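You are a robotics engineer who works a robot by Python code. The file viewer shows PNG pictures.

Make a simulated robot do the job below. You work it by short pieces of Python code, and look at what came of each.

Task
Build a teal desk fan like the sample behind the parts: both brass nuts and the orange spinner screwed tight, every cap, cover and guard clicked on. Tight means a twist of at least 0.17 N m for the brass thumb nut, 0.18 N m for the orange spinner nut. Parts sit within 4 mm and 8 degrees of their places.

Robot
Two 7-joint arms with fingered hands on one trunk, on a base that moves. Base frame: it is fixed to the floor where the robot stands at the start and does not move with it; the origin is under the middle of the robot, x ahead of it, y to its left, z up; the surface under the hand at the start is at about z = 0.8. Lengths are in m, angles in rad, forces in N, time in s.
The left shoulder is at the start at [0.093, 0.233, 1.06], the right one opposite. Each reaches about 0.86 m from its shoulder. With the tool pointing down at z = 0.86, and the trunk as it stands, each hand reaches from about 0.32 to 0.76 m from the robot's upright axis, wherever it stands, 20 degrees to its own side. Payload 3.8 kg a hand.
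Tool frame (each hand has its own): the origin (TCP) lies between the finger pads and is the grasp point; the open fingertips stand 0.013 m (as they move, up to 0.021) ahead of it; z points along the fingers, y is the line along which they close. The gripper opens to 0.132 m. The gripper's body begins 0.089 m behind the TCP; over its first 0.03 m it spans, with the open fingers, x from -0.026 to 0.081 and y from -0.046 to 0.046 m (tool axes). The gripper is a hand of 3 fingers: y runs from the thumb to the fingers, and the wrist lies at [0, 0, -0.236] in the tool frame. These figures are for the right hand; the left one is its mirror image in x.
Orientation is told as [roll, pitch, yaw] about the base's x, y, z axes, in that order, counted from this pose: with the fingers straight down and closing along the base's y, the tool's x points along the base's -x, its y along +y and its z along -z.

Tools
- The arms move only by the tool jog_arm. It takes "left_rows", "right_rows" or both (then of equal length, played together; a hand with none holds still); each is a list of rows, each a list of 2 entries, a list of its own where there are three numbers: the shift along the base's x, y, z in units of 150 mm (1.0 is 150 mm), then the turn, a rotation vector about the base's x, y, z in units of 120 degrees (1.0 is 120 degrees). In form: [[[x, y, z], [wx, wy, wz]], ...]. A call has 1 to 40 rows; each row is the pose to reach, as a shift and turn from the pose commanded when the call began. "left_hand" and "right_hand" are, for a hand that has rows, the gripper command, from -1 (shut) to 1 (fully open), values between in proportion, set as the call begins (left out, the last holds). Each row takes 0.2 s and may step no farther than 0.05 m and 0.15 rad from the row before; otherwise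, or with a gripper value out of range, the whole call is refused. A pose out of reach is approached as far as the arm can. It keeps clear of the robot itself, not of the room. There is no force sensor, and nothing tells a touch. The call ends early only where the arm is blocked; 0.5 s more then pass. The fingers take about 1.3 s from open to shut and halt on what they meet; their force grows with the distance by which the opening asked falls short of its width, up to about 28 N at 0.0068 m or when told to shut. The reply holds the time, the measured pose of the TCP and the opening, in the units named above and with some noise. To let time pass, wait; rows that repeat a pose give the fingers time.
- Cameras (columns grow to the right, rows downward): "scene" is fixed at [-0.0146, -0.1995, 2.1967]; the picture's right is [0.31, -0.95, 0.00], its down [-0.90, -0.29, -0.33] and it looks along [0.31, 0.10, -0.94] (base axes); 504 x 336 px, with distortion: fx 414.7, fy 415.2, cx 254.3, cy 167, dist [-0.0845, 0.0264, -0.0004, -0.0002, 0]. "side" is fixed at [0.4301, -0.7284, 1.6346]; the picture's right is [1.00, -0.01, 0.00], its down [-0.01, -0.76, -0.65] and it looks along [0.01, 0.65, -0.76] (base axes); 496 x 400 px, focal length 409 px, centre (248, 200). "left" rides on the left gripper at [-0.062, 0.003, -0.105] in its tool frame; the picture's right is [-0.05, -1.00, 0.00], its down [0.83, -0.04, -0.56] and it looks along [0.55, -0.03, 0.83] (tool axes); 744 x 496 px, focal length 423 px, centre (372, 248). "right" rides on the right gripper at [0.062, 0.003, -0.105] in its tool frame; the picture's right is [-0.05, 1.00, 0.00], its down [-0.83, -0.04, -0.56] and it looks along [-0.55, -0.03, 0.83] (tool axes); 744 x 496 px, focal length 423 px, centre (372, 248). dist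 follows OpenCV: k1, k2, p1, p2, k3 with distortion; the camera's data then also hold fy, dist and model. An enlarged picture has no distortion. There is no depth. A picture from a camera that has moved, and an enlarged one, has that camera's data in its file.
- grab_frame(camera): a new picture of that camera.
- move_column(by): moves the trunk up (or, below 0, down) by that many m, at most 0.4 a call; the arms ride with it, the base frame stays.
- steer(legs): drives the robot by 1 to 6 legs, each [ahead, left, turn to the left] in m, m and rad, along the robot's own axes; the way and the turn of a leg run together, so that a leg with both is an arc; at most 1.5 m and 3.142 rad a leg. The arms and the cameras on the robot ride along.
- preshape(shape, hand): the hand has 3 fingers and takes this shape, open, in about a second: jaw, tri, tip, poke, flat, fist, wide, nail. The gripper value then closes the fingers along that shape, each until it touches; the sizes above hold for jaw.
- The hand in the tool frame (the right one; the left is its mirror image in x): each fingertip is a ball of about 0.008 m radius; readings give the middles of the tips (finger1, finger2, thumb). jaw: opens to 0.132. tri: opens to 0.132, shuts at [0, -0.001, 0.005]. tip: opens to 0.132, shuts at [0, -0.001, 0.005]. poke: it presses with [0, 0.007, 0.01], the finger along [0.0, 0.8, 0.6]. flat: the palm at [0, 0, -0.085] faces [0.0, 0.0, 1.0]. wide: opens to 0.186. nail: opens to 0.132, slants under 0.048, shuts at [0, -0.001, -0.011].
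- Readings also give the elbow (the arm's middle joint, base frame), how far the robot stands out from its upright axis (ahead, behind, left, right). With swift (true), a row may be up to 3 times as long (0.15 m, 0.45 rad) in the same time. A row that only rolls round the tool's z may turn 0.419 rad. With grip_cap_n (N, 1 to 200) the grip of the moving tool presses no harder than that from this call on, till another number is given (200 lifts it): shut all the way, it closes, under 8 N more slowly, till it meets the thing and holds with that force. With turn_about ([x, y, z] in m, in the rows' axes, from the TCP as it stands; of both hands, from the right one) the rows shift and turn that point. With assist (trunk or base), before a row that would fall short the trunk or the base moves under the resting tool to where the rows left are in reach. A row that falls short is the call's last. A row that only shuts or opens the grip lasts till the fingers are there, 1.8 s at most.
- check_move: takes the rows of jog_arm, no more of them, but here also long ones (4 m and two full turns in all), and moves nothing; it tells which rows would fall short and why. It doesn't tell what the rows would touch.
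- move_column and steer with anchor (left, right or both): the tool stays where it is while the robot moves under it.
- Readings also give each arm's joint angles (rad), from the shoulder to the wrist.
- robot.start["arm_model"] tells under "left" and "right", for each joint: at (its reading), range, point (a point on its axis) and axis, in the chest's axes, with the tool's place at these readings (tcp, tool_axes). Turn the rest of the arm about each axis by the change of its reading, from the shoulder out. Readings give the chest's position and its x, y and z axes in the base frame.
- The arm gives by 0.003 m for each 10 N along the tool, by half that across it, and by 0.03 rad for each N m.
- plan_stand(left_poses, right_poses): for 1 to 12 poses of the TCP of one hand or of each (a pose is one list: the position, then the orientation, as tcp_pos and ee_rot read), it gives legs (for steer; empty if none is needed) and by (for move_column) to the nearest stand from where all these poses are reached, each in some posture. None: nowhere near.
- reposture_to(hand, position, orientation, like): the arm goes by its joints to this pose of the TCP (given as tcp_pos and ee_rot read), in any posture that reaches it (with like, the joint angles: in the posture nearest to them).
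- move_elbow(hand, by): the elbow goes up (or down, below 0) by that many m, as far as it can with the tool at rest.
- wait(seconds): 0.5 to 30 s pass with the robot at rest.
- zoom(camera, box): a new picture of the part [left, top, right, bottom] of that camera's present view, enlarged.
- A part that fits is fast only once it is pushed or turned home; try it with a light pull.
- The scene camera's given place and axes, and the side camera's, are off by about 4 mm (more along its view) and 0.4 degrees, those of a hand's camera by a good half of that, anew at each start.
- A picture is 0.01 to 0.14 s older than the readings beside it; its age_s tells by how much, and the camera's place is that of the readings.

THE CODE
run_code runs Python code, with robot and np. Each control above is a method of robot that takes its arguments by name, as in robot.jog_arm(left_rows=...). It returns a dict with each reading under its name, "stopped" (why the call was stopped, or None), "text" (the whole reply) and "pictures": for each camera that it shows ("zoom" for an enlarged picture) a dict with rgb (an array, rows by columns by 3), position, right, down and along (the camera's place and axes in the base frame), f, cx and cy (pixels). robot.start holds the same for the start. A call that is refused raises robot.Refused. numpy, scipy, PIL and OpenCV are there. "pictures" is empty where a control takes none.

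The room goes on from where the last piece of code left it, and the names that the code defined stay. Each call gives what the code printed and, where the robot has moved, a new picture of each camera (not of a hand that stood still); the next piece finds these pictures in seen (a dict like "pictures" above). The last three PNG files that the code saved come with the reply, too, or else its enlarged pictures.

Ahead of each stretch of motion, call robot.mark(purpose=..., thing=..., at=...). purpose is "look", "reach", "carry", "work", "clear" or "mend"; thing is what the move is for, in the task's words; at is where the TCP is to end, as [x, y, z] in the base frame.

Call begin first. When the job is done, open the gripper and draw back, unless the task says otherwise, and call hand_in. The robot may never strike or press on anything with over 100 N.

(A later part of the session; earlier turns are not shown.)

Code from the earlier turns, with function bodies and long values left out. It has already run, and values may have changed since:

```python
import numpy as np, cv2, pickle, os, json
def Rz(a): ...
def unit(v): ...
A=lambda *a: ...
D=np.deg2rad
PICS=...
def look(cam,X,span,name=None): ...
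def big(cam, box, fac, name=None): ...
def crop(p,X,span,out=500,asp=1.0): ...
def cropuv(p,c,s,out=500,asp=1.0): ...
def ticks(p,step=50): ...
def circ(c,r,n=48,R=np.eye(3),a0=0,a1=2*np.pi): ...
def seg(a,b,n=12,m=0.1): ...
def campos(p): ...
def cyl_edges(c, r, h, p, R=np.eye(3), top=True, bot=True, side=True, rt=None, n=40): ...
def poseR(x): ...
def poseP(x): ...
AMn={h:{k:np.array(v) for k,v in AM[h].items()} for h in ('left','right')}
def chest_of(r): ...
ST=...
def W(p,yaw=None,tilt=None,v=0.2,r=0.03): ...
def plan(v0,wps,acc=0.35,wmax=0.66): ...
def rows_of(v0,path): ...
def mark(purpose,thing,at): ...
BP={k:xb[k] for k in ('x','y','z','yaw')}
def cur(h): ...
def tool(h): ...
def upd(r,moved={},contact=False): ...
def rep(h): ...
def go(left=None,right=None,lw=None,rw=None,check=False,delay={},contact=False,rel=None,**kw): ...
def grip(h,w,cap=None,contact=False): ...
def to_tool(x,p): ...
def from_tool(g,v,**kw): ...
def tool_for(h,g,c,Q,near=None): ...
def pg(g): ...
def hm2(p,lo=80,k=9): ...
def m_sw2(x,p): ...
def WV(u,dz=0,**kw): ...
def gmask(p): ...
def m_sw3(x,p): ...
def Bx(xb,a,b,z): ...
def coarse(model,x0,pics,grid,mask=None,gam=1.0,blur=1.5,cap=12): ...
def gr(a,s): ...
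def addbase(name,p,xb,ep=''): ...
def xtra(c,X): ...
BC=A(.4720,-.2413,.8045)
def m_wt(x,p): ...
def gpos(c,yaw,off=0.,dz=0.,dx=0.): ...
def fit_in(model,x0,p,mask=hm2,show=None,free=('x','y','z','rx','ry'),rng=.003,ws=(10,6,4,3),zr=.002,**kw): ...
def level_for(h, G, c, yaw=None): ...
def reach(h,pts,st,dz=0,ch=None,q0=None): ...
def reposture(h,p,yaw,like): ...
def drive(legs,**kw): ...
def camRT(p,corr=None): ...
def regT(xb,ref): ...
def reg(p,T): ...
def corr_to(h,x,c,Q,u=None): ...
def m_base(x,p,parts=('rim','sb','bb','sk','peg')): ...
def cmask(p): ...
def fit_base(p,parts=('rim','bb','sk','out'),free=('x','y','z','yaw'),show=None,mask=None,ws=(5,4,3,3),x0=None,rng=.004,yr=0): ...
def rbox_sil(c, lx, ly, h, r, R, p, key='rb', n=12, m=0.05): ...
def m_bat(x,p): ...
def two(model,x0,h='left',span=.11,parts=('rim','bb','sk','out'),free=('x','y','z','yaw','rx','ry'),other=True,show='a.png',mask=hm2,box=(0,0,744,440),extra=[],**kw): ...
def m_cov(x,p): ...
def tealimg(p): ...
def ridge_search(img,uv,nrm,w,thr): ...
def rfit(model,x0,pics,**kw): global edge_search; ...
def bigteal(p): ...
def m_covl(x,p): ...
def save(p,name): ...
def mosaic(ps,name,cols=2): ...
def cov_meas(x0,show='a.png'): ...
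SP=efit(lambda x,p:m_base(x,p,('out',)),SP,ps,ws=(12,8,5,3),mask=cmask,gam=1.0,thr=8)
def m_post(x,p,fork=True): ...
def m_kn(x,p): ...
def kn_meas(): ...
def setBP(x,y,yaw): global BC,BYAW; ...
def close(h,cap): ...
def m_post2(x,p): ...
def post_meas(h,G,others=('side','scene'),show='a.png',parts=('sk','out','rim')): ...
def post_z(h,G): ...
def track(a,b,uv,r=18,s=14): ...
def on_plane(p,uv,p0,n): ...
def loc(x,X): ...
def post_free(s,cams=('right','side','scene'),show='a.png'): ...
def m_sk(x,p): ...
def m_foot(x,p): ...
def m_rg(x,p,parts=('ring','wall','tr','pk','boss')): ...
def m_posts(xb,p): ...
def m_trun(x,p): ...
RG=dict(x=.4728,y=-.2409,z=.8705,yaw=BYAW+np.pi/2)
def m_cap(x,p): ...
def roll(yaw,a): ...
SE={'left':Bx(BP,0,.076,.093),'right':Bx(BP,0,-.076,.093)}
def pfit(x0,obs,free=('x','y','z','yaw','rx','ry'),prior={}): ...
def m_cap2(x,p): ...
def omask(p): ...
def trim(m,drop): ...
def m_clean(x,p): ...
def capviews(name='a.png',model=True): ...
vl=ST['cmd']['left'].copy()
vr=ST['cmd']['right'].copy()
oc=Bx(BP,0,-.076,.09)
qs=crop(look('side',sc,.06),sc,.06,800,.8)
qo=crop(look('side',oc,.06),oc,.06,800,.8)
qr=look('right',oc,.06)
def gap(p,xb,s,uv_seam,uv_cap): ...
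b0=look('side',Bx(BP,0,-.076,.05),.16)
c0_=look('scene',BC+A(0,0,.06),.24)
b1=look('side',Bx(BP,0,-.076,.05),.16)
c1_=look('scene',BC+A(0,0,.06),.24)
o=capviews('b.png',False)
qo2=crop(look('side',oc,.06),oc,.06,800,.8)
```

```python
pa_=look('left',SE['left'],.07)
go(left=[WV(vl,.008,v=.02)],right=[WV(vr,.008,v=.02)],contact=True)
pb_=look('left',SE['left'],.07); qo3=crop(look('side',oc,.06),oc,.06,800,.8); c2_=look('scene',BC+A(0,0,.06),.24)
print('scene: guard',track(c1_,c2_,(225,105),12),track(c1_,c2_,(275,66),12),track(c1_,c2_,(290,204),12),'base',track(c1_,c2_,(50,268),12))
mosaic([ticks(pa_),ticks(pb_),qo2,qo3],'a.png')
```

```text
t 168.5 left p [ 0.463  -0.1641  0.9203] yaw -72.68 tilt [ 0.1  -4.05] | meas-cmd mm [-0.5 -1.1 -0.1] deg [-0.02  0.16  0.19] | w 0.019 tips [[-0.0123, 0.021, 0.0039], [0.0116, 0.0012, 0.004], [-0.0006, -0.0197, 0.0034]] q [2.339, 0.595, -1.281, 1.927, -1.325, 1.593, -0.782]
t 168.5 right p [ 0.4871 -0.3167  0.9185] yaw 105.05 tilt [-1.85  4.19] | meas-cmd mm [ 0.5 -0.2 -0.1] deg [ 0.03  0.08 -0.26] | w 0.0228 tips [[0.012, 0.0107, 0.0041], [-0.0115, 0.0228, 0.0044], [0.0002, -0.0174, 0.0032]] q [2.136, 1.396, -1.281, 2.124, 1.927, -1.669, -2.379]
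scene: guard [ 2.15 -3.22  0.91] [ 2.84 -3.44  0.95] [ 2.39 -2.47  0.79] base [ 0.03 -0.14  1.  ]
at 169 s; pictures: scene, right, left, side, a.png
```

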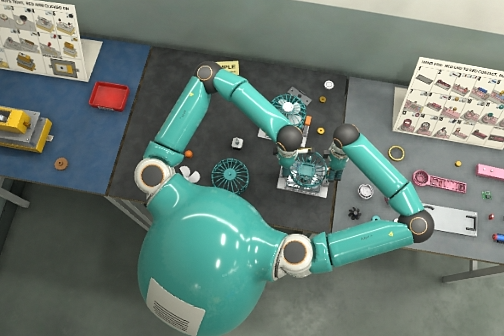

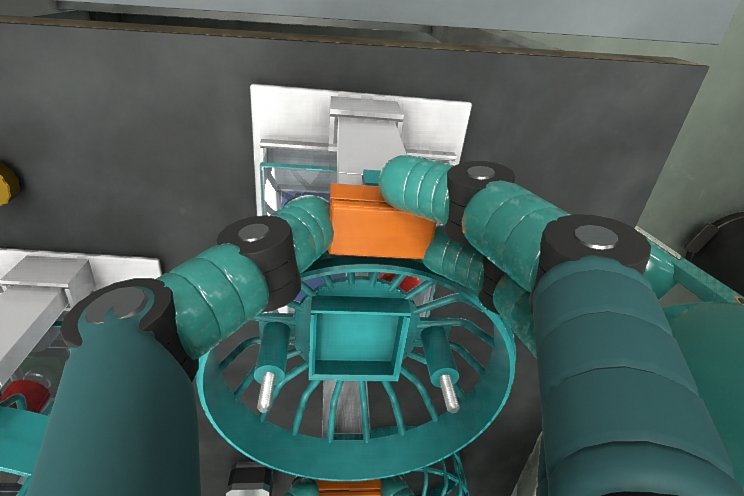

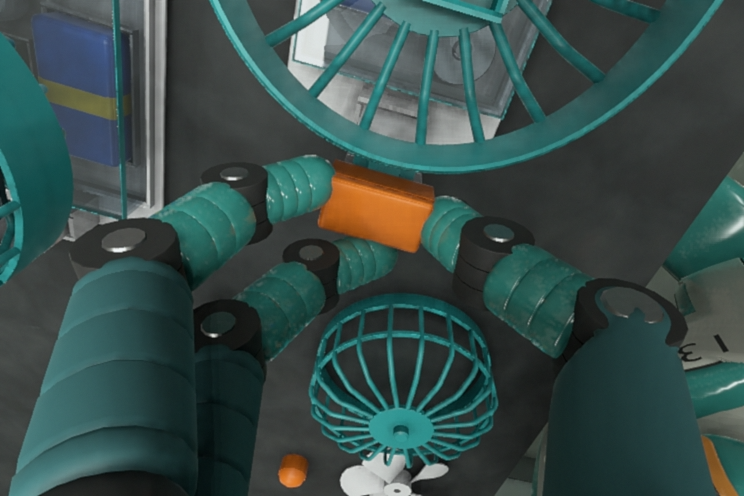

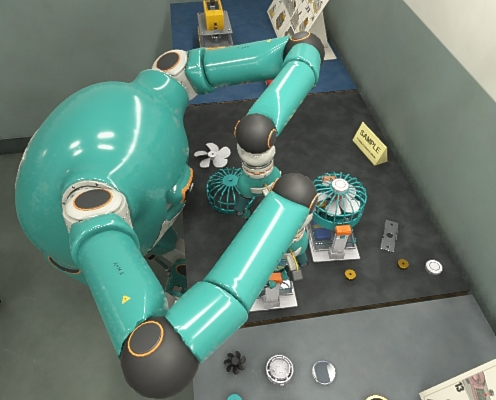

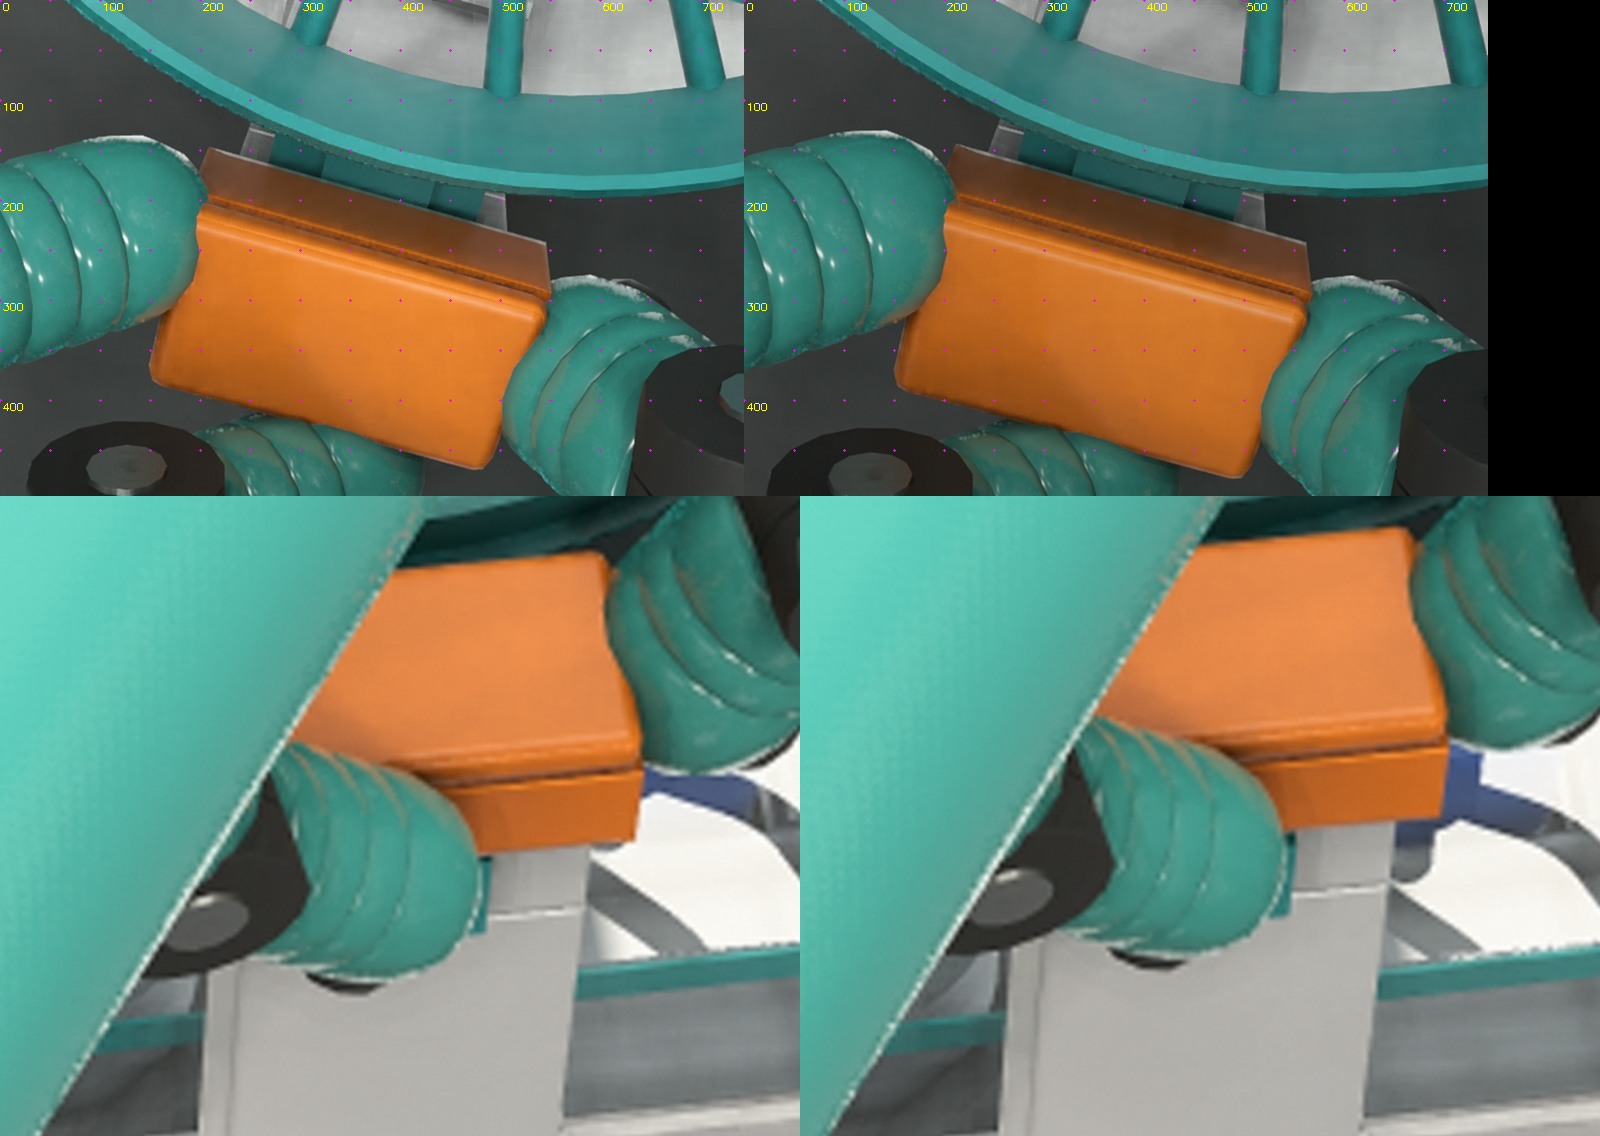

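```python
go(left=[WV(vl,-.003,v=.025)],right=[WV(vr,-.003,v=.025)],contact=True)
ul=ST['cmd']['left'].copy(); ur=ST['cmd']['right'].copy(); ul[2]+=.003; ur[2]+=.003
mark('clear','orange post caps',ul[:3]+A(0,0,.03))
go(left=np.vstack([ul,ul,ul,plan(ul,[WV(ul,.032,v=.1)])]),right=np.vstack([ur,ur,ur,plan(ur,[WV(ur,.032,v=.1)])]),lw=.056,rw=.050)
ST['con']={'left':False,'right':False}
o=capviews('a.png',False)
```

```text
t 169.4 left p [ 0.4625 -0.1622  0.9115] yaw -72.74 tilt [-0.04 -4.16] | meas-cmd mm [-1.   0.7  2.1] deg [-0.08  0.02  0.08] | w 0.019 tips [[-0.0123, 0.021, 0.0039], [0.0116, 0.0012, 0.004], [-0.0006, -0.0197, 0.0034]] q [2.325, 0.59, -1.293, 1.937, -1.346, 1.581, -0.775]
t 169.4 right p [ 0.487  -0.3162  0.9112] yaw 105.00 tilt [-1.81  4.07] | meas-cmd mm [0.4 0.2 3.6] deg [-0.03  0.13 -0.37] | w 0.023 tips [[0.012, 0.0107, 0.0041], [-0.0115, 0.0228, 0.0044], [0.0002, -0.0174, 0.0032]] q [2.119, 1.395, -1.285, 2.131, 1.909, -1.655, -2.377]
t 171.2 left p [ 0.4636 -0.1628  0.9443] yaw -72.67 tilt [-0.05 -4.22] | meas-cmd mm [ 0.3  0.4 -0.2] deg [-0.02  0.03  0.05] | w 0.0565 tips [[-0.0122, 0.0363, 0.0051], [0.0121, 0.0361, 0.0048], [0.0, -0.0372, 0.004]] q [2.37, 0.599, -1.246, 1.897, -1.285, 1.63, -0.798]
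t 171.2 right p [ 0.4862 -0.3165  0.9425] yaw 105.02 tilt [-1.88  4.41] | meas-cmd mm [-1.3 -0.3 -0.3] deg [-0.04  0.19 -0.12] | w 0.0506 tips [[0.0118, 0.0338, 0.0048], [-0.0114, 0.0344, 0.0043], [-0.0004, -0.0339, 0.0046]] q [2.168, 1.395, -1.243, 2.098, 1.972, -1.724, -2.379]
at 171 s; pictures: scene, right, left, side, a.png
```

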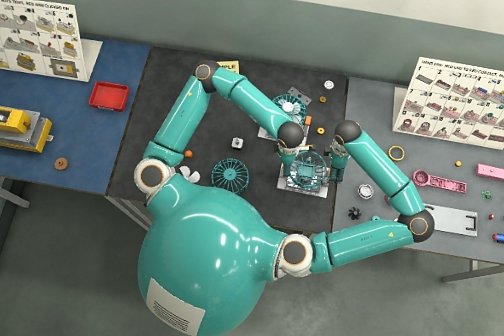

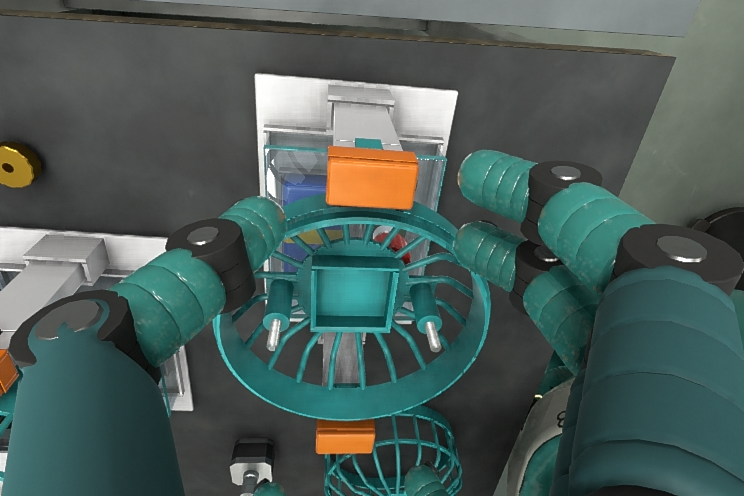

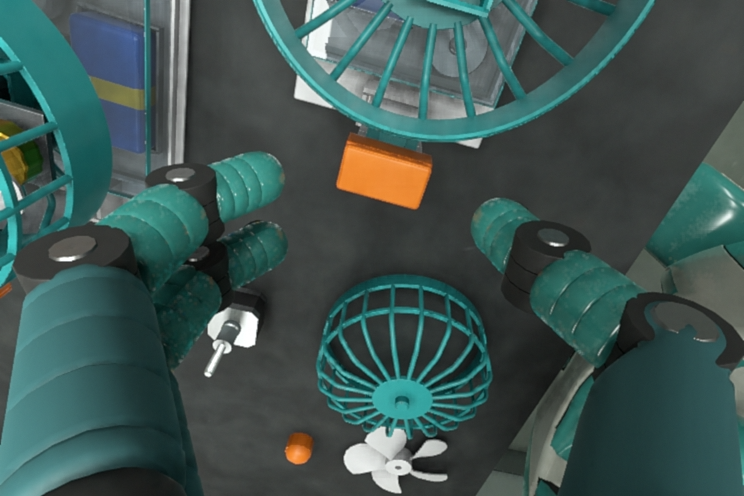

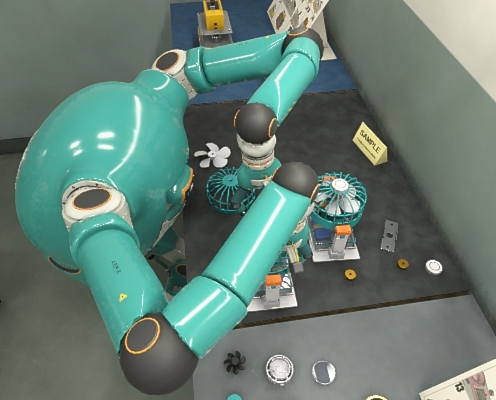

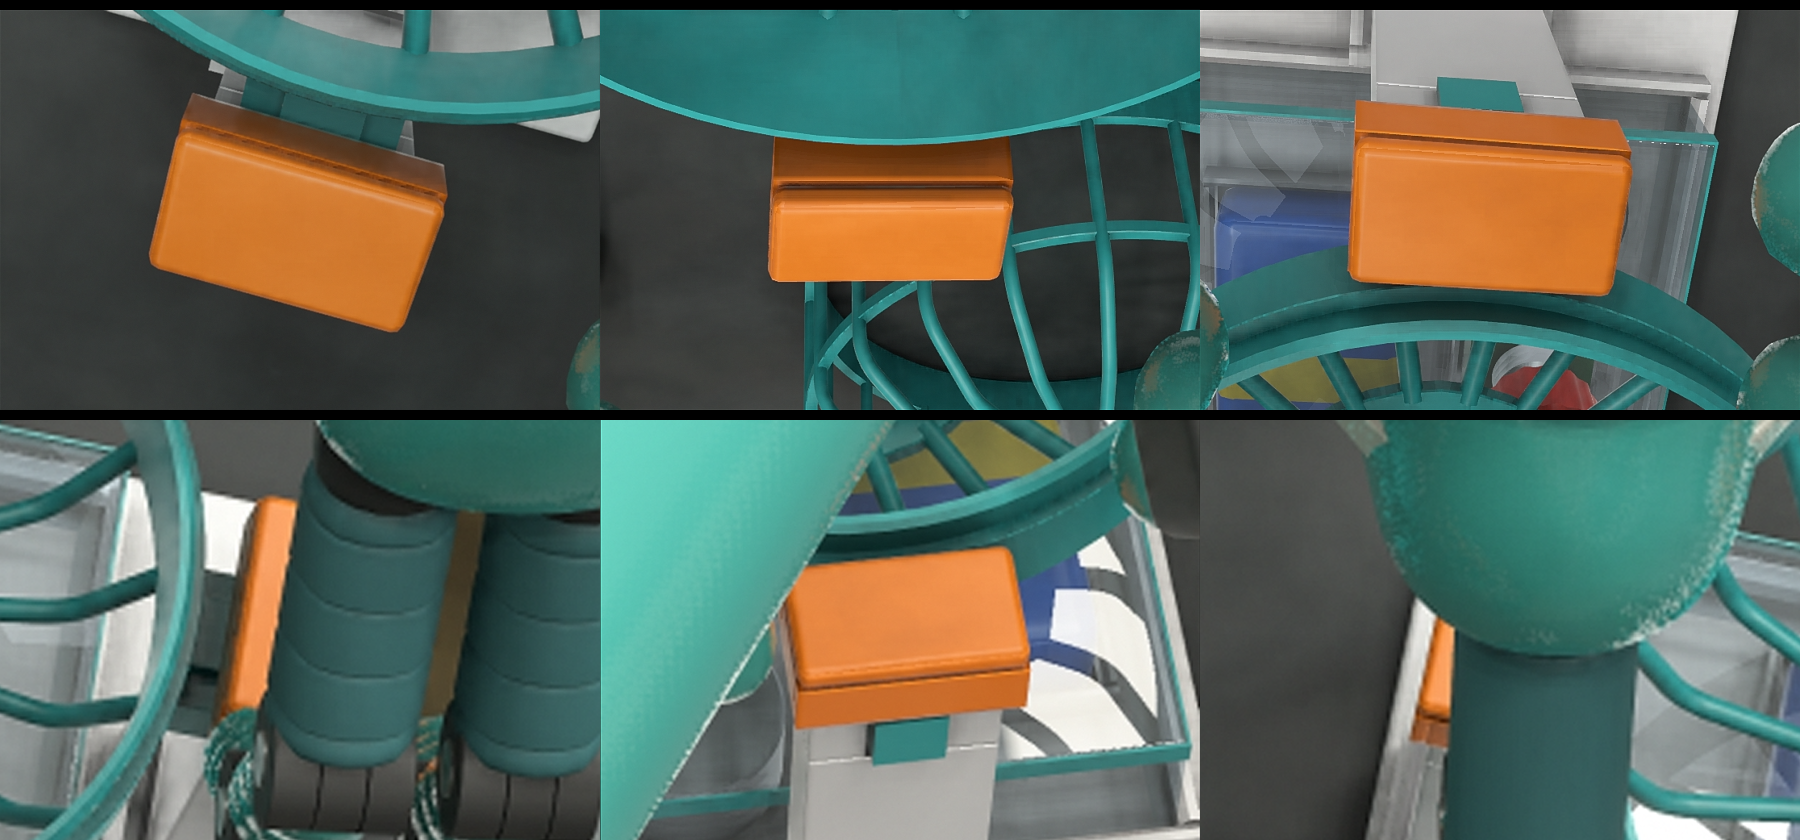

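```python
mc=A(.518,.024,.83)
PICS['mo_l']=look('left',mc,.10); PICS['mo_r']=look('right',mc,.10); PICS['mo_c']=crop(look('scene',mc,.1),mc,.1,744,.667); PICS['left_fg2']=big('left',[290,250,520,496],2.5)
PICS['sam_l']=big('left',[0,0,150,330],4)
mosaic([ticks(PICS['mo_l']),ticks(PICS['mo_r']),ticks(PICS['mo_c']),ticks(PICS['r_br']),ticks(PICS['r_n1']),ticks(PICS['r_bd'])],'a.png',2); save(PICS['sam_l'],'b.png')
```

```text
at 171 s; pictures: a.png, b.png
```

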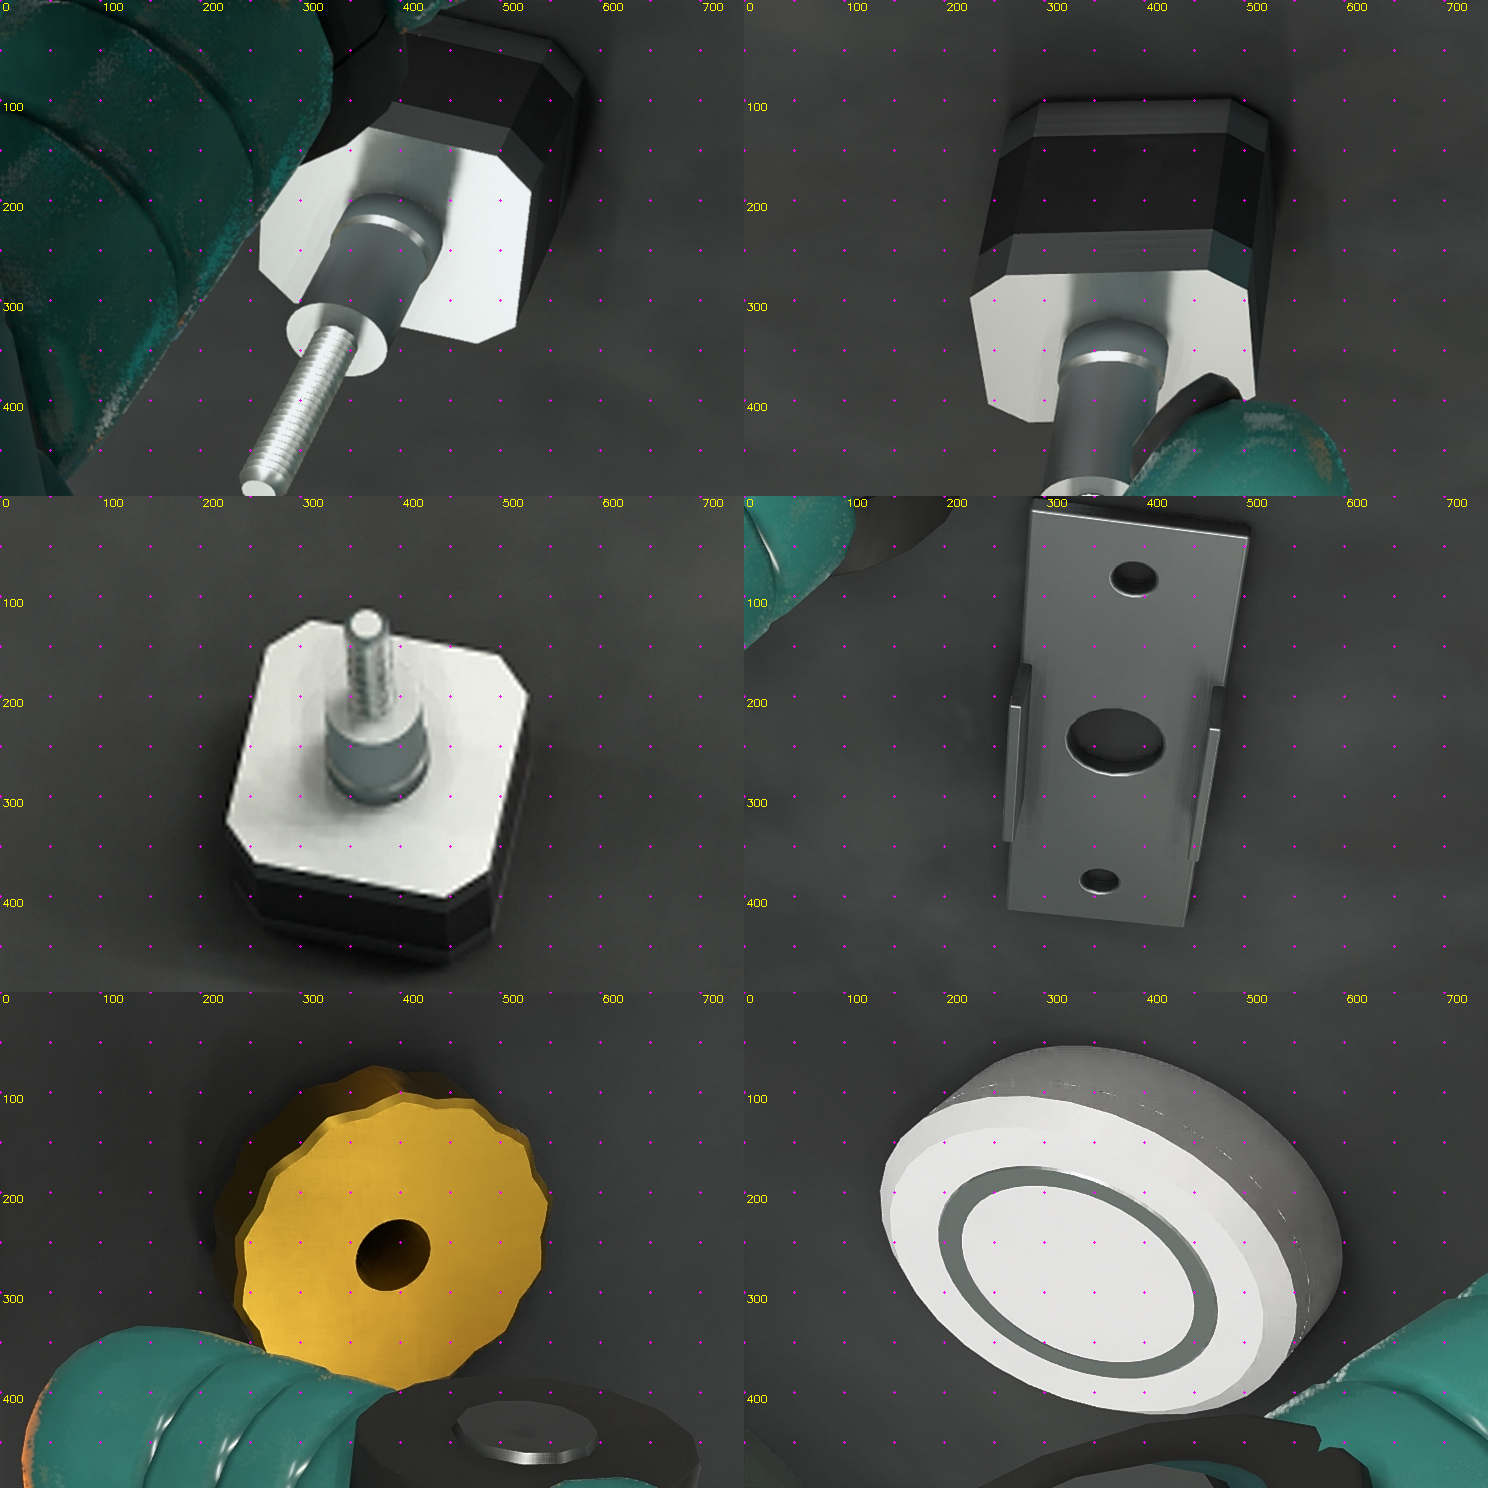

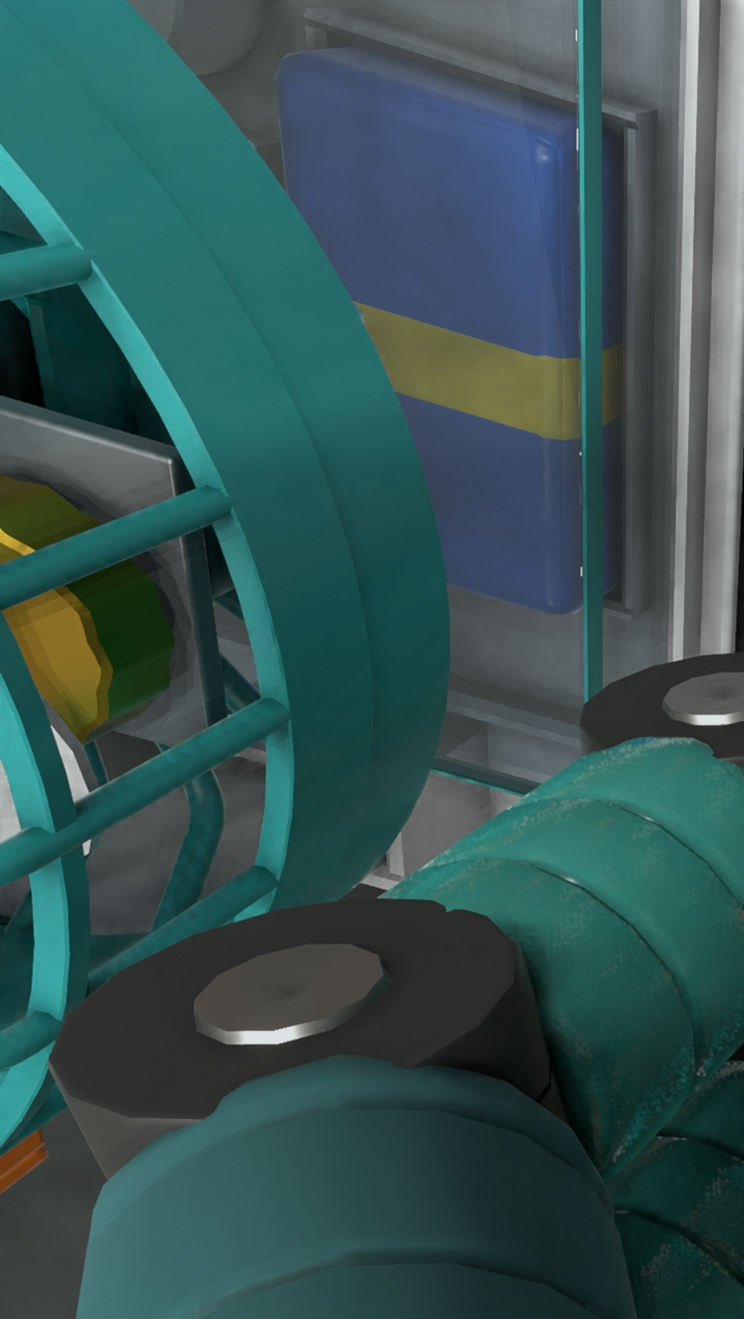

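```python
def chk(h,pts):
    v0=ST['cmd'][h]; P_=np.array([np.r_[p[:3],D(p[3]),D(p[4]) if len(p)>4 else 0,D(p[5]) if len(p)>5 else 0] for p in pts])
    t=robot.check_move(**{h+'_rows':rows_of(v0,P_)})['text']; print(h,pts[-1],'->',t.split('\n'+h+' fingertips')[0][:420])
chk('right',[(.62,-.33,.95,100),(.78,-.22,.9,80),(.785,-.1345,.814,69)])
chk('right',[(.62,-.33,.95,100),(.7935,-.2225,.814,90)])
chk('right',[(.62,-.33,.95,60),(.7935,-.2225,.814,0)])
chk('right',[(.62,-.33,.95,60),(.865,-.229,.814,0)])
chk('right',[(.45,-.2,.98,60),(.42,0,.95,20),(.3315,.1553,.9,0),(.3315,.1553,.814,0)])
chk('right',[(.45,-.2,.98,60),(.42,0,.95,20),(.428,.176,.814,0)])
chk('right',[(.45,-.2,.98,60),(.42,0,.95,20),(.3884,.0055,.814,0)])
chk('left',[(.47,0,.96,-30),(.7,.04,.95,40),(.785,-.1345,.814,69)])
chk('left',[(.47,0,.96,-30),(.428,.176,.814,0)])
chk('left',[(.47,0,.96,-30),(.3884,.0055,.814,0)])
chk('left',[(.47,0,.96,-30),(.3315,.1553,.814,0)])
print(AMn['right']['range'].T,AMn['left']['range'].T)
```

```text
right (0.785, -0.1345, 0.814, 69) -> right hand would fall short: row 2, 3 (row 2: the arm would meet the other arm; short by 0.007 m and 0.017 rad; no clear posture reaches the last pose from here; it does with the base 0.1 m ahead and 0.0 to the left; it does with the tool turned by [0.105, -0.244, 0.0] rad about the base axes; with assist the robot looks for a place from which the rows are in reach)
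right (0.7935, -0.2225, 0.814, 90) -> right hand would fall short: row 2 (row 2: the arm would meet the other arm; short by 0.019 m and 0.017 rad; the last pose is in reach with the trunk moved by -0.1 m; with assist the robot looks for a place from which the rows are in reach)
right (0.7935, -0.2225, 0.814, 0) -> right hand would fall short: row 2 (row 2: the arm would meet the other arm; short by 0.017 m and 0.07 rad; the last pose is in reach with the trunk moved by -0.1 m; with assist the robot looks for a place from which the rows are in reach)
right (0.865, -0.229, 0.814, 0) -> right hand would fall short: row 2 (row 2: the arm would meet the other arm; short by 0.097 m and 0.332 rad; no clear posture reaches the last pose from here; it does with the base 0.2 m ahead and 0.0 to the left; with assist the robot looks for a place from which the rows are in reach)
right (0.3315, 0.1553, 0.814, 0) -> right hand would fall short: row 1, 2, 3, 4 (row 1: the arm would meet the other arm; short by 0.04 m and 0.262 rad; the last pose is in reach with the trunk moved by 0.1 m; with assist the robot looks for a place from which the rows are in reach)
right (0.428, 0.176, 0.814, 0) -> right hand would fall short: row 1, 2, 3 (row 1: the arm would meet the other arm; short by 0.04 m and 0.262 rad; the last pose is in reach with the trunk moved by 0.05 m; with assist the robot looks for a place from which the rows are in reach)
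right (0.3884, 0.0055, 0.814, 0) -> right hand would fall short: row 1, 2, 3 (row 1: the arm would meet the other arm; short by 0.04 m and 0.262 rad; the last pose is in reach with the trunk moved by 0.1 m; with assist the robot looks for a place from which the rows are in reach)
left (0.785, -0.1345, 0.814, 69) -> every row is in reach
left (0.428, 0.176, 0.814, 0) -> left hand would fall short: row 2 (row 2: joint 4, 6 at its end (1 is at the shoulder); short by 0.147 m and 0.332 rad; the last pose is in reach with the trunk moved by 0.1 m; with assist the robot looks for a place from which the rows are in reach)
left (0.3884, 0.0055, 0.814, 0) -> left hand would fall short: row 2 (row 2: joint 4, 6 at its end (1 is at the shoulder); short by 0.063 m and 0.209 rad; the last pose is in reach with the trunk moved by 0.1 m; with assist the robot looks for a place from which the rows are in reach)
left (0.3315, 0.1553, 0.814, 0) -> left hand would fall short: row 2 (row 2: joint 4 at its end (1 is at the shoulder); short by 0.19 m and 0.384 rad; no clear posture reaches the last pose from here; it does with the base 0.1 m ahead and 0.0 to the left and the trunk moved by -0.3; with assist the robot looks for a place from which the rows are in reach)
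[[-1.1519 -0.4014 -2.5656  0.0349 -2.8623 -2.0071 -3.002 ]
 [ 2.9671  2.5656  2.5656  2.5133  2.8623  2.0071  3.002 ]] [[-1.1519 -0.4014 -2.5656  0.0349 -2.8623 -2.0071 -3.002 ]
 [ 2.9671  2.5656  2.5656  2.5133  2.8623  2.0071  3.002 ]]
at 171 s; pictures: scene, side
```

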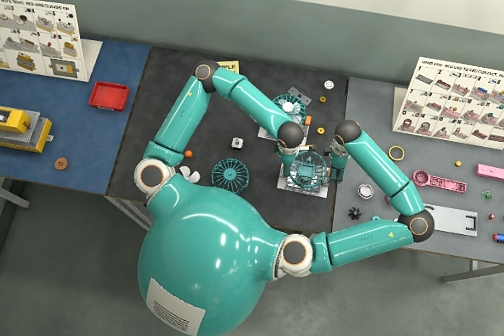

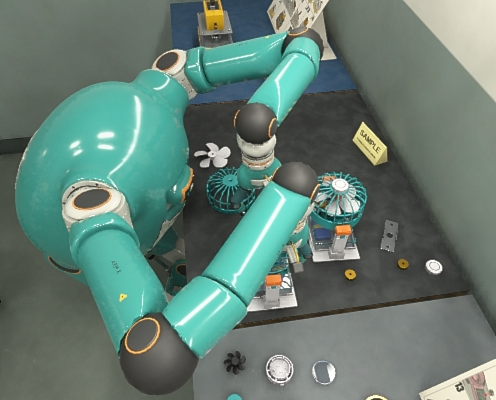

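```python
sA=Bx(BP,.036,0,0); sB=Bx(BP,-.036,0,0)
Rp2=dict(nut1=(.666,-.249,.814,0),nut2=(.7935,-.2225,.814,0),n2up=(.7935,-.2225,.87,0),badge=(.865,-.229,.814,0),A50=(sA[0],sA[1],.915,50),Am=(sA[0],sA[1],.915,-10),B=(sB[0],sB[1],.915,20),Bm=(sB[0],sB[1],.915,-35),top=(BC[0],BC[1],.99,0),blade=(.3315,.1553,.814,20),spin=(.428,.176,.814,20),fg=(.3884,.0055,.82,20),brk=(.785,-.1345,.814,69))
Lp2=dict(motor=(.518,.024,.825,7),brk=(.785,-.1345,.814,69),brkup=(.76,-.05,.95,60),work=(BC[0],BC[1],.91,6),top=(BC[0],BC[1],.98,6),blade=(.3315,.1553,.814,0),spin=(.428,.176,.814,0),fg=(.3884,.0055,.82,0))
r=ST['r']; x_,y_,th=r['robot x, y, heading']; cp,cR=chest_of(r); chN=(Rz(-th)@(cp-A(x_,y_,0)),Rz(-th)@cR); print(chN[0],r['trunk travel left (down, up)'])
for st in [(.118,-.028,-.206),(.12,-.028,-.1),(.12,0,-.05),(.12,0.03,0),(.12,.03,.1),(.11,.06,.1),(.1,.08,.15),(0.0,.03,0),(0.,0.,-.2),(-.02,-.05,-.1)]:
    print(st); print('  R',reach('right',Rp2,st,ch=chN)); print('  L',reach('left',Lp2,st,ch=chN))
```

```text
[0.0482 0.0001 1.0439] [-0.345, 0.137]
(0.118, -0.028, -0.206)
  R nut1:0.58(j6) nut2:X10/0 n2up:X12/1 badge:X73/2 A50:0.41(j4) Am:0.41(j4) B:0.15(j4) Bm:0.15(j4) top:0.36(j6) blade:0.29(j2) spin:0.29(j2) fg:0.41(j4) brk:X14/0
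  L motor:0.20(j4) brk:0.22(j4) brkup:0.40(j6) work:0.52(j6) top:0.42(j6) blade:X101/15 spin:X41/6 fg:X16/2
(0.12, -0.028, -0.1)
  R nut1:0.59(j6) nut2:0.40(j4) n2up:0.37(j4) badge:X47/1 A50:0.31(j4) Am:0.31(j4) B:0.06(j4) Bm:0.06(j4) top:0.29(j4) blade:0.38(j2) spin:0.40(j2) fg:0.32(j4) brk:0.33(j4)
  L motor:0.29(j4) brk:X16/1 brkup:0.38(j6) work:0.51(j6) top:0.40(j6) blade:X87/13 spin:X29/4 fg:X1/0
(0.12, 0, -0.05)
  R nut1:0.60(j6) nut2:0.51(j6) n2up:0.43(j6) badge:X35/1 A50:0.26(j4) Am:0.26(j4) B:0.01(j4) Bm:0.01(j4) top:0.25(j4) blade:0.49(j2) spin:0.54(j2) fg:0.20(j4) brk:0.50(j6)
  L motor:0.40(j4) brk:X41/1 brkup:0.17(j4) work:0.48(j6) top:0.37(j1) blade:X72/11 spin:X20/3 fg:0.10(j4)
(0.12, 0.03, 0)
  R nut1:0.60(j6) nut2:0.53(j6) n2up:0.45(j6) badge:X25/1 A50:0.22(j4) Am:0.22(j4) B:0.00(j4) Bm:0.00(j4) top:0.23(j4) blade:0.48(j4) spin:0.63(j6) fg:0.08(j4) brk:0.51(j6)
  L motor:0.52(j4) brk:X61/3 brkup:X17/1 work:0.34(j2) top:0.32(j1) blade:X53/8 spin:X7/1 fg:0.22(j4)
(0.12, 0.03, 0.1)
  R nut1:0.62(j6) nut2:0.55(j6) n2up:0.46(j6) badge:X3/0 A50:0.15(j4) Am:0.15(j4) B:X3/0 Bm:X3/0 top:0.17(j4) blade:0.41(j4) spin:0.63(j4) fg:0.00(j4) brk:0.54(j6)
  L motor:0.62(j4) brk:X88/3 brkup:X39/2 work:0.20(j2) top:0.19(j2) blade:X39/6 spin:0.03(j4) fg:0.30(j4)
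(0.11, 0.06, 0.1)
  R nut1:0.62(j6) nut2:0.54(j6) n2up:0.45(j6) badge:X16/0 A50:0.21(j4) Am:0.21(j4) B:0.00(j4) Bm:0.00(j4) top:0.22(j4) blade:0.31(j4) spin:0.54(j4) fg:X8/1 brk:0.53(j6)
  L motor:0.63(j6) brk:X112/3 brkup:X59/3 work:X2/0 top:X44/5 blade:X22/3 spin:0.10(j4) fg:0.42(j4)
(0.1, 0.08, 0.15)
  R nut1:0.64(j6) nut2:0.54(j6) n2up:0.45(j6) badge:X18/1 A50:0.23(j4) Am:0.23(j4) B:0.02(j4) Bm:0.02(j4) top:0.26(j4) blade:0.21(j4) spin:0.45(j4) fg:X19/3 brk:0.53(j6)
  L motor:0.62(j6) brk:X141/4 brkup:X86/4 work:X21/4 top:X63/7 blade:X2/0 spin:0.21(j4) fg:0.55(j4)
(0.0, 0.03, 0)
  R nut1:0.53(j6) nut2:X69/2 n2up:X69/2 badge:X134/3 A50:0.43(j6) Am:0.44(j6) B:0.40(j4) Bm:0.40(j4) top:0.29(j6) blade:0.63(j6) spin:0.59(j6) fg:0.41(j4) brk:X64/2
  L motor:0.61(j6) brk:X159/5 brkup:X109/4 work:X13/0 top:X24/1 blade:0.04(j4) spin:0.35(j4) fg:0.54(j4)
(0.0, 0.0, -0.2)
  R nut1:0.14(j4) nut2:X113/3 n2up:X113/3 badge:X179/4 A50:0.45(j6) Am:0.46(j6) B:0.47(j6) Bm:0.48(j6) top:0.34(j6) blade:0.46(j2) spin:0.34(j2) fg:0.62(j6) brk:X113/3
  L motor:0.61(j6) brk:X85/6 brkup:X56/2 work:0.47(j6) top:0.36(j6) blade:X24/4 spin:0.15(j4) fg:0.27(j4)
(-0.02, -0.05, -0.1)
  R nut1:0.21(j4) nut2:X112/3 n2up:X111/3 badge:X177/4 A50:0.45(j6) Am:0.46(j6) B:0.47(j6) Bm:0.48(j6) top:0.35(j6) blade:0.41(j2) spin:0.25(j2) fg:0.61(j6) brk:X116/3
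  L motor:0.60(j6) brk:X118/4 brkup:X77/3 work:0.47(j6) top:0.36(j6) blade:X2/0 spin:0.30(j4) fg:0.32(j4)
at 171 s; pictures: none, as the robot has not moved
```

```python
MD=dict(a=.018,c=.013,h=.024,cr=.006,chh=.045,sh=.070,sr=.003)
def m_mot(x,p,parts=('top','bot','col')):
    R=poseR(x); c=poseP(x); g=lambda k:x.get(k,MD[k]); a,k=g('a'),g('c')
    V=np.array([[a,-k],[a,k],[k,a],[-k,a],[-a,k],[-a,-k],[-k,-a],[k,-a],[a,-k]]); T_=c+np.c_[V,np.full(9,g('h'))]@R.T; B_=c+np.c_[V,np.zeros(9)]@R.T
    o=[seg(T_[i],T_[i+1],14 if i%2==0 else 5,.12) for i in range(8)]
    vis=p.setdefault('_vis',{}).setdefault('mv',[unit((B_[i]+B_[i+1])/2-c)@unit(campos(p)-B_[i])>.15 for i in range(8)])
    if 'bot' in parts: o+=[seg(B_[i],B_[i+1],10,.12) for i in range(0,8,2) if vis[i]]
    if 'col' in parts: o+=[circ(c+R[:,2]*g('chh'),g('cr'),16,R)]+cyl_edges(c+R[:,2]*(g('sh')-.002),g('sr'),.018,p,R,top=False,bot=False)
    return o
sh=[]
xm=fit_in(m_mot,dict(x=.518,y=.024,z=.8003,yaw=D(7),**MD),[PICS['mo_l'],PICS['mo_r'],PICS['mo_c']],free=('x','y','yaw','a','c','h','cr','chh','sr'),zr=0,show=sh,ws=(12,8,5,3))
MD.update({k:float(xm[k]) for k in MD}); xm={k:xm[k] for k in ('x','y','z','yaw')}
def m_nut(x,p):
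    R=poseR(x); c=poseP(x); g=lambda k:x.get(k,ND[k]); return cyl_edges(c+R[:,2]*g('h'),g('r'),g('h'),p,R,rt=g('r')-.0006,side=False)+[circ(c+R[:,2]*g('h'),g('hr'),20,R)]
ND=dict(r=.0118,h=.011,hr=.0028); n1=A(.666,-.249,.806)
ps=[PICS['r_n1'],crop(look('side',n1,.06),n1,.06,600,.8),crop(look('scene',n1,.06),n1,.06,600,.8)]
xn1=fit_in(m_nut,dict(x=.666,y=-.249,z=.8003,**ND),ps,free=('x','y','r','h','hr'),zr=0,show=sh,ws=(12,8,5,4))
mosaic([cropuv(s,(s['rgb'].shape[1]/2,s['rgb'].shape[0]/2),600/s['rgb'].shape[1],600,.75) for s in sh],'a.png',3)
```

```text
{'x': 0.51799, 'y': 0.02336, 'z': 0.8003, 'yaw': 0.12347, 'a': 0.01806, 'c': 0.01304, 'h': 0.02524, 'cr': 0.00638, 'chh': 0.04528, 'sh': 0.07, 'sr': 0.00308} med res 0.48 px, inl 0.76 n 182 sd [0.03 0.03 3.68 0.03 0.06 0.05 0.05 0.09 0.04]
{'x': 0.66565, 'y': -0.24933, 'z': 0.8003, 'r': 0.01216, 'h': 0.01223, 'hr': 0.00282} med res 1.01 px, inl 0.69 n 213 sd [0.02 0.03 0.02 0.04 0.02]
at 171 s; pictures: a.png
```

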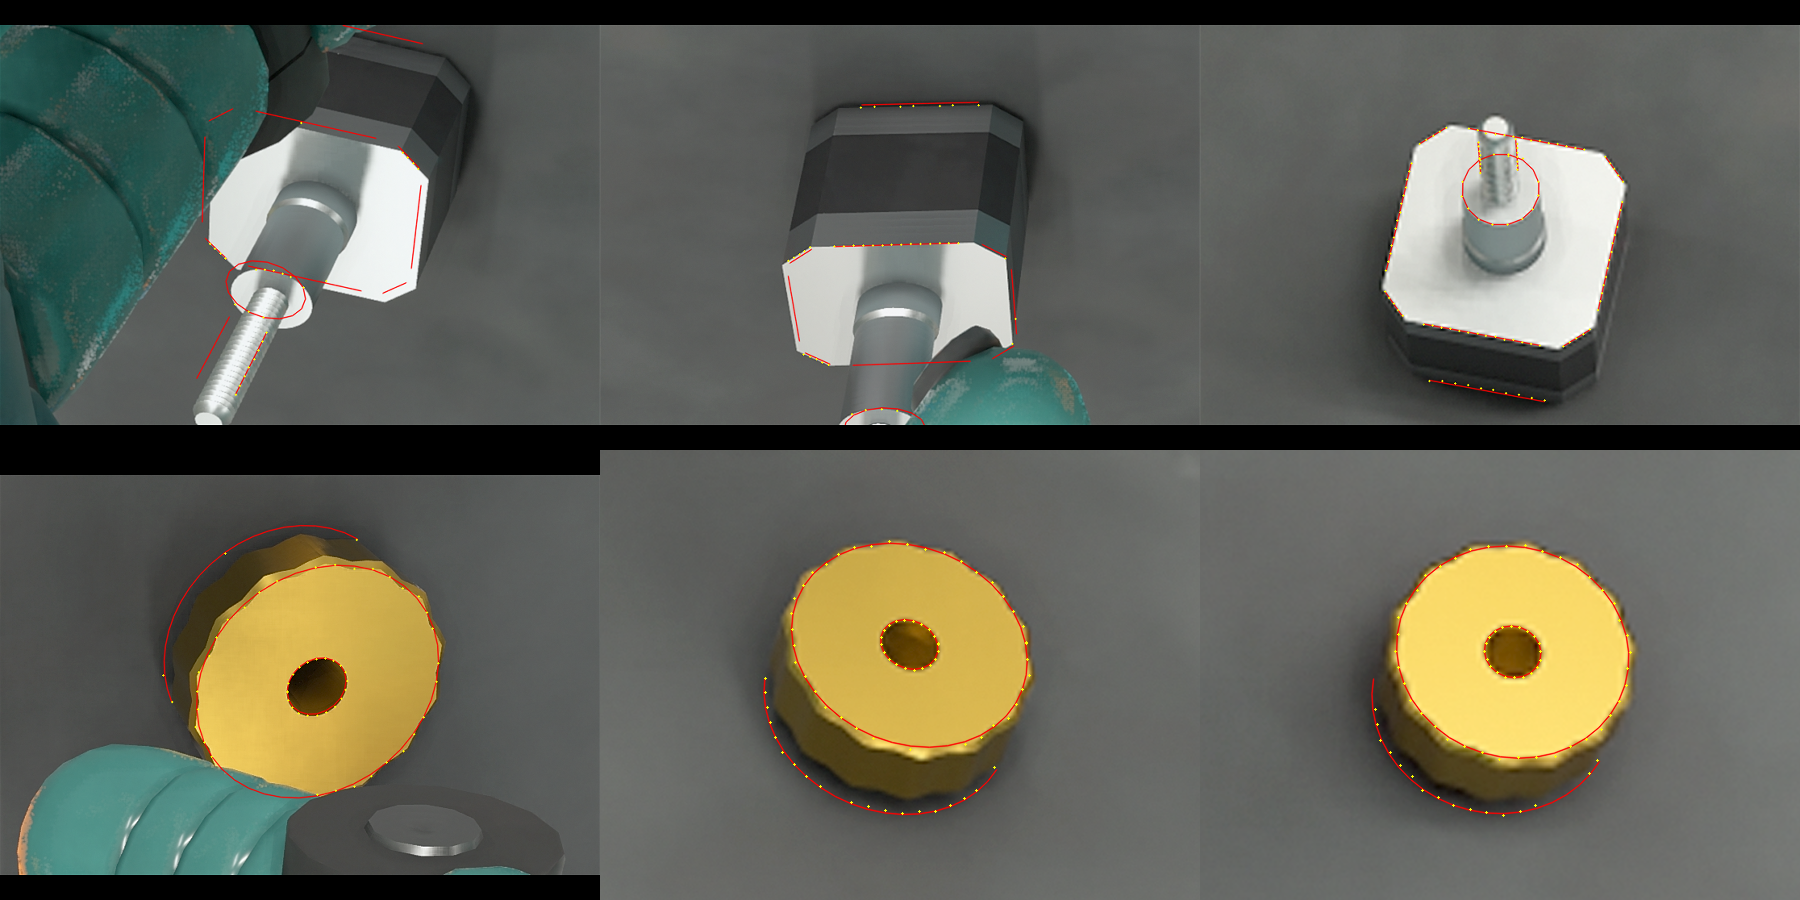

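```python
ND.update(r=.0121,h=.0122,hr=.0028); xn1={k:xn1[k] for k in 'xyz'}
ul=cur('left'); ur=cur('right'); yl=xm['yaw']; yr_=D(85); tl=roll(yl,D(1.2)); tr=roll(yr_,D(1.5))
h1=A(xm['x'],xm['y'],.878); h2=A(xn1['x'],xn1['y'],.86)
wl=[W(A(.475,-.07,.955),D(-40),(0,0),v=.2,r=.05),W(h1+A(0,0,.04),yl,tl,v=.2,r=.03),W(h1,yl,tl,v=.1)]
wr=[W(A(.59,-.325,.945),D(95),(0,0),v=.2,r=.05),W(h2+A(0,-.012,.03),yr_,tr,v=.18,r=.03),W(h2,yr_,tr,v=.1)]
go(left=wl,right=wr,check=True)
mark('reach','motor and first brass nut',h1)
go(left=wl,right=wr,lw=.050,rw=.034)
sh=[]
xm=fit_in(m_mot,xm,look('left',poseP(xm)+A(0,0,.03),.1),free=('x','y','yaw'),zr=0,show=sh,ws=(8,5,3),mask=None)
def m_nut(x,p):
    R=poseR(x); c=poseP(x); g=lambda k:x.get(k,ND[k]); return [circ(c+R[:,2]*g('h'),g('r')-.0006,56,R),circ(c+R[:,2]*g('h'),g('hr'),24,R)]
xn1=fit_in(m_nut,xn1,look('right',poseP(xn1),.06),free=('x','y'),zr=0,show=sh,ws=(8,5,4))
PICS['scene_fan2']=look('scene',BC+A(0,0,.07),.24)
RG=fit_in(m_rg,dict(RG,rx=0,ry=0),PICS['scene_fan2'],free=('x','y','yaw','rx','ry'),mask=None,zr=0,show=sh,ws=(4,3,3))
mosaic(sh,'a.png')
```

```text
15 rows: every row is in reach
left fingertips at the last pose, as now bent (base frame): [[0.525, 0.061, 0.874], [0.501, 0.058, 0.874], [0.522, -0.013, 0.873]]
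right fingertips at the last pose, as now bent (base frame): [[0.63, -0.258, 0.855], [0.632, -0.234, 0.855], [0.699, -0.252, 0.855]]
t 174.6 left p [0.5177 0.0235 0.8784] yaw 7.02 tilt [1.26 0.2 ] | meas-cmd mm [-0.4  0.3  0.6] deg [-0.09  0.11  0.08] | w 0.0501 tips [[-0.013, 0.0333, 0.0048], [0.0127, 0.0323, 0.0058], [0.0002, -0.0345, 0.0037]] q [2.217, 1.223, -1.426, 2.288, -1.306, 1.468, 0.286]
t 174.6 right p [ 0.6654 -0.2492  0.8595] yaw 85.07 tilt [0.14 1.5 ] | meas-cmd mm [-0.4  0.2 -0.8] deg [0.11 0.01 0.02] | w 0.0329 tips [[0.0116, 0.0259, 0.0054], [-0.0119, 0.0255, 0.0052], [0.0007, -0.0261, 0.0038]] q [2.105, 0.888, -1.401, 1.424, 1.742, -1.562, -2.264]
{'x': 0.51785, 'y': 0.02324, 'z': 0.8003, 'yaw': 0.12273} med res 0.74 px, inl 0.81 n 104 sd [0.04 0.03 4.92]
{'x': 0.66603, 'y': -0.25033, 'z': 0.8003} med res 1.29 px, inl 0.52 n 82 sd [0.04 0.04]
{'x': 0.47435, 'y': -0.24066, 'z': 0.8705, 'yaw': 1.6869, 'rx': -0.00104, 'ry': -0.00613} med res 0.19 px, inl 0.84 n 300 sd [0.08 0.14 2.38 4.4  2.44]
at 175 s; pictures: scene, right, left, side, a.png
```

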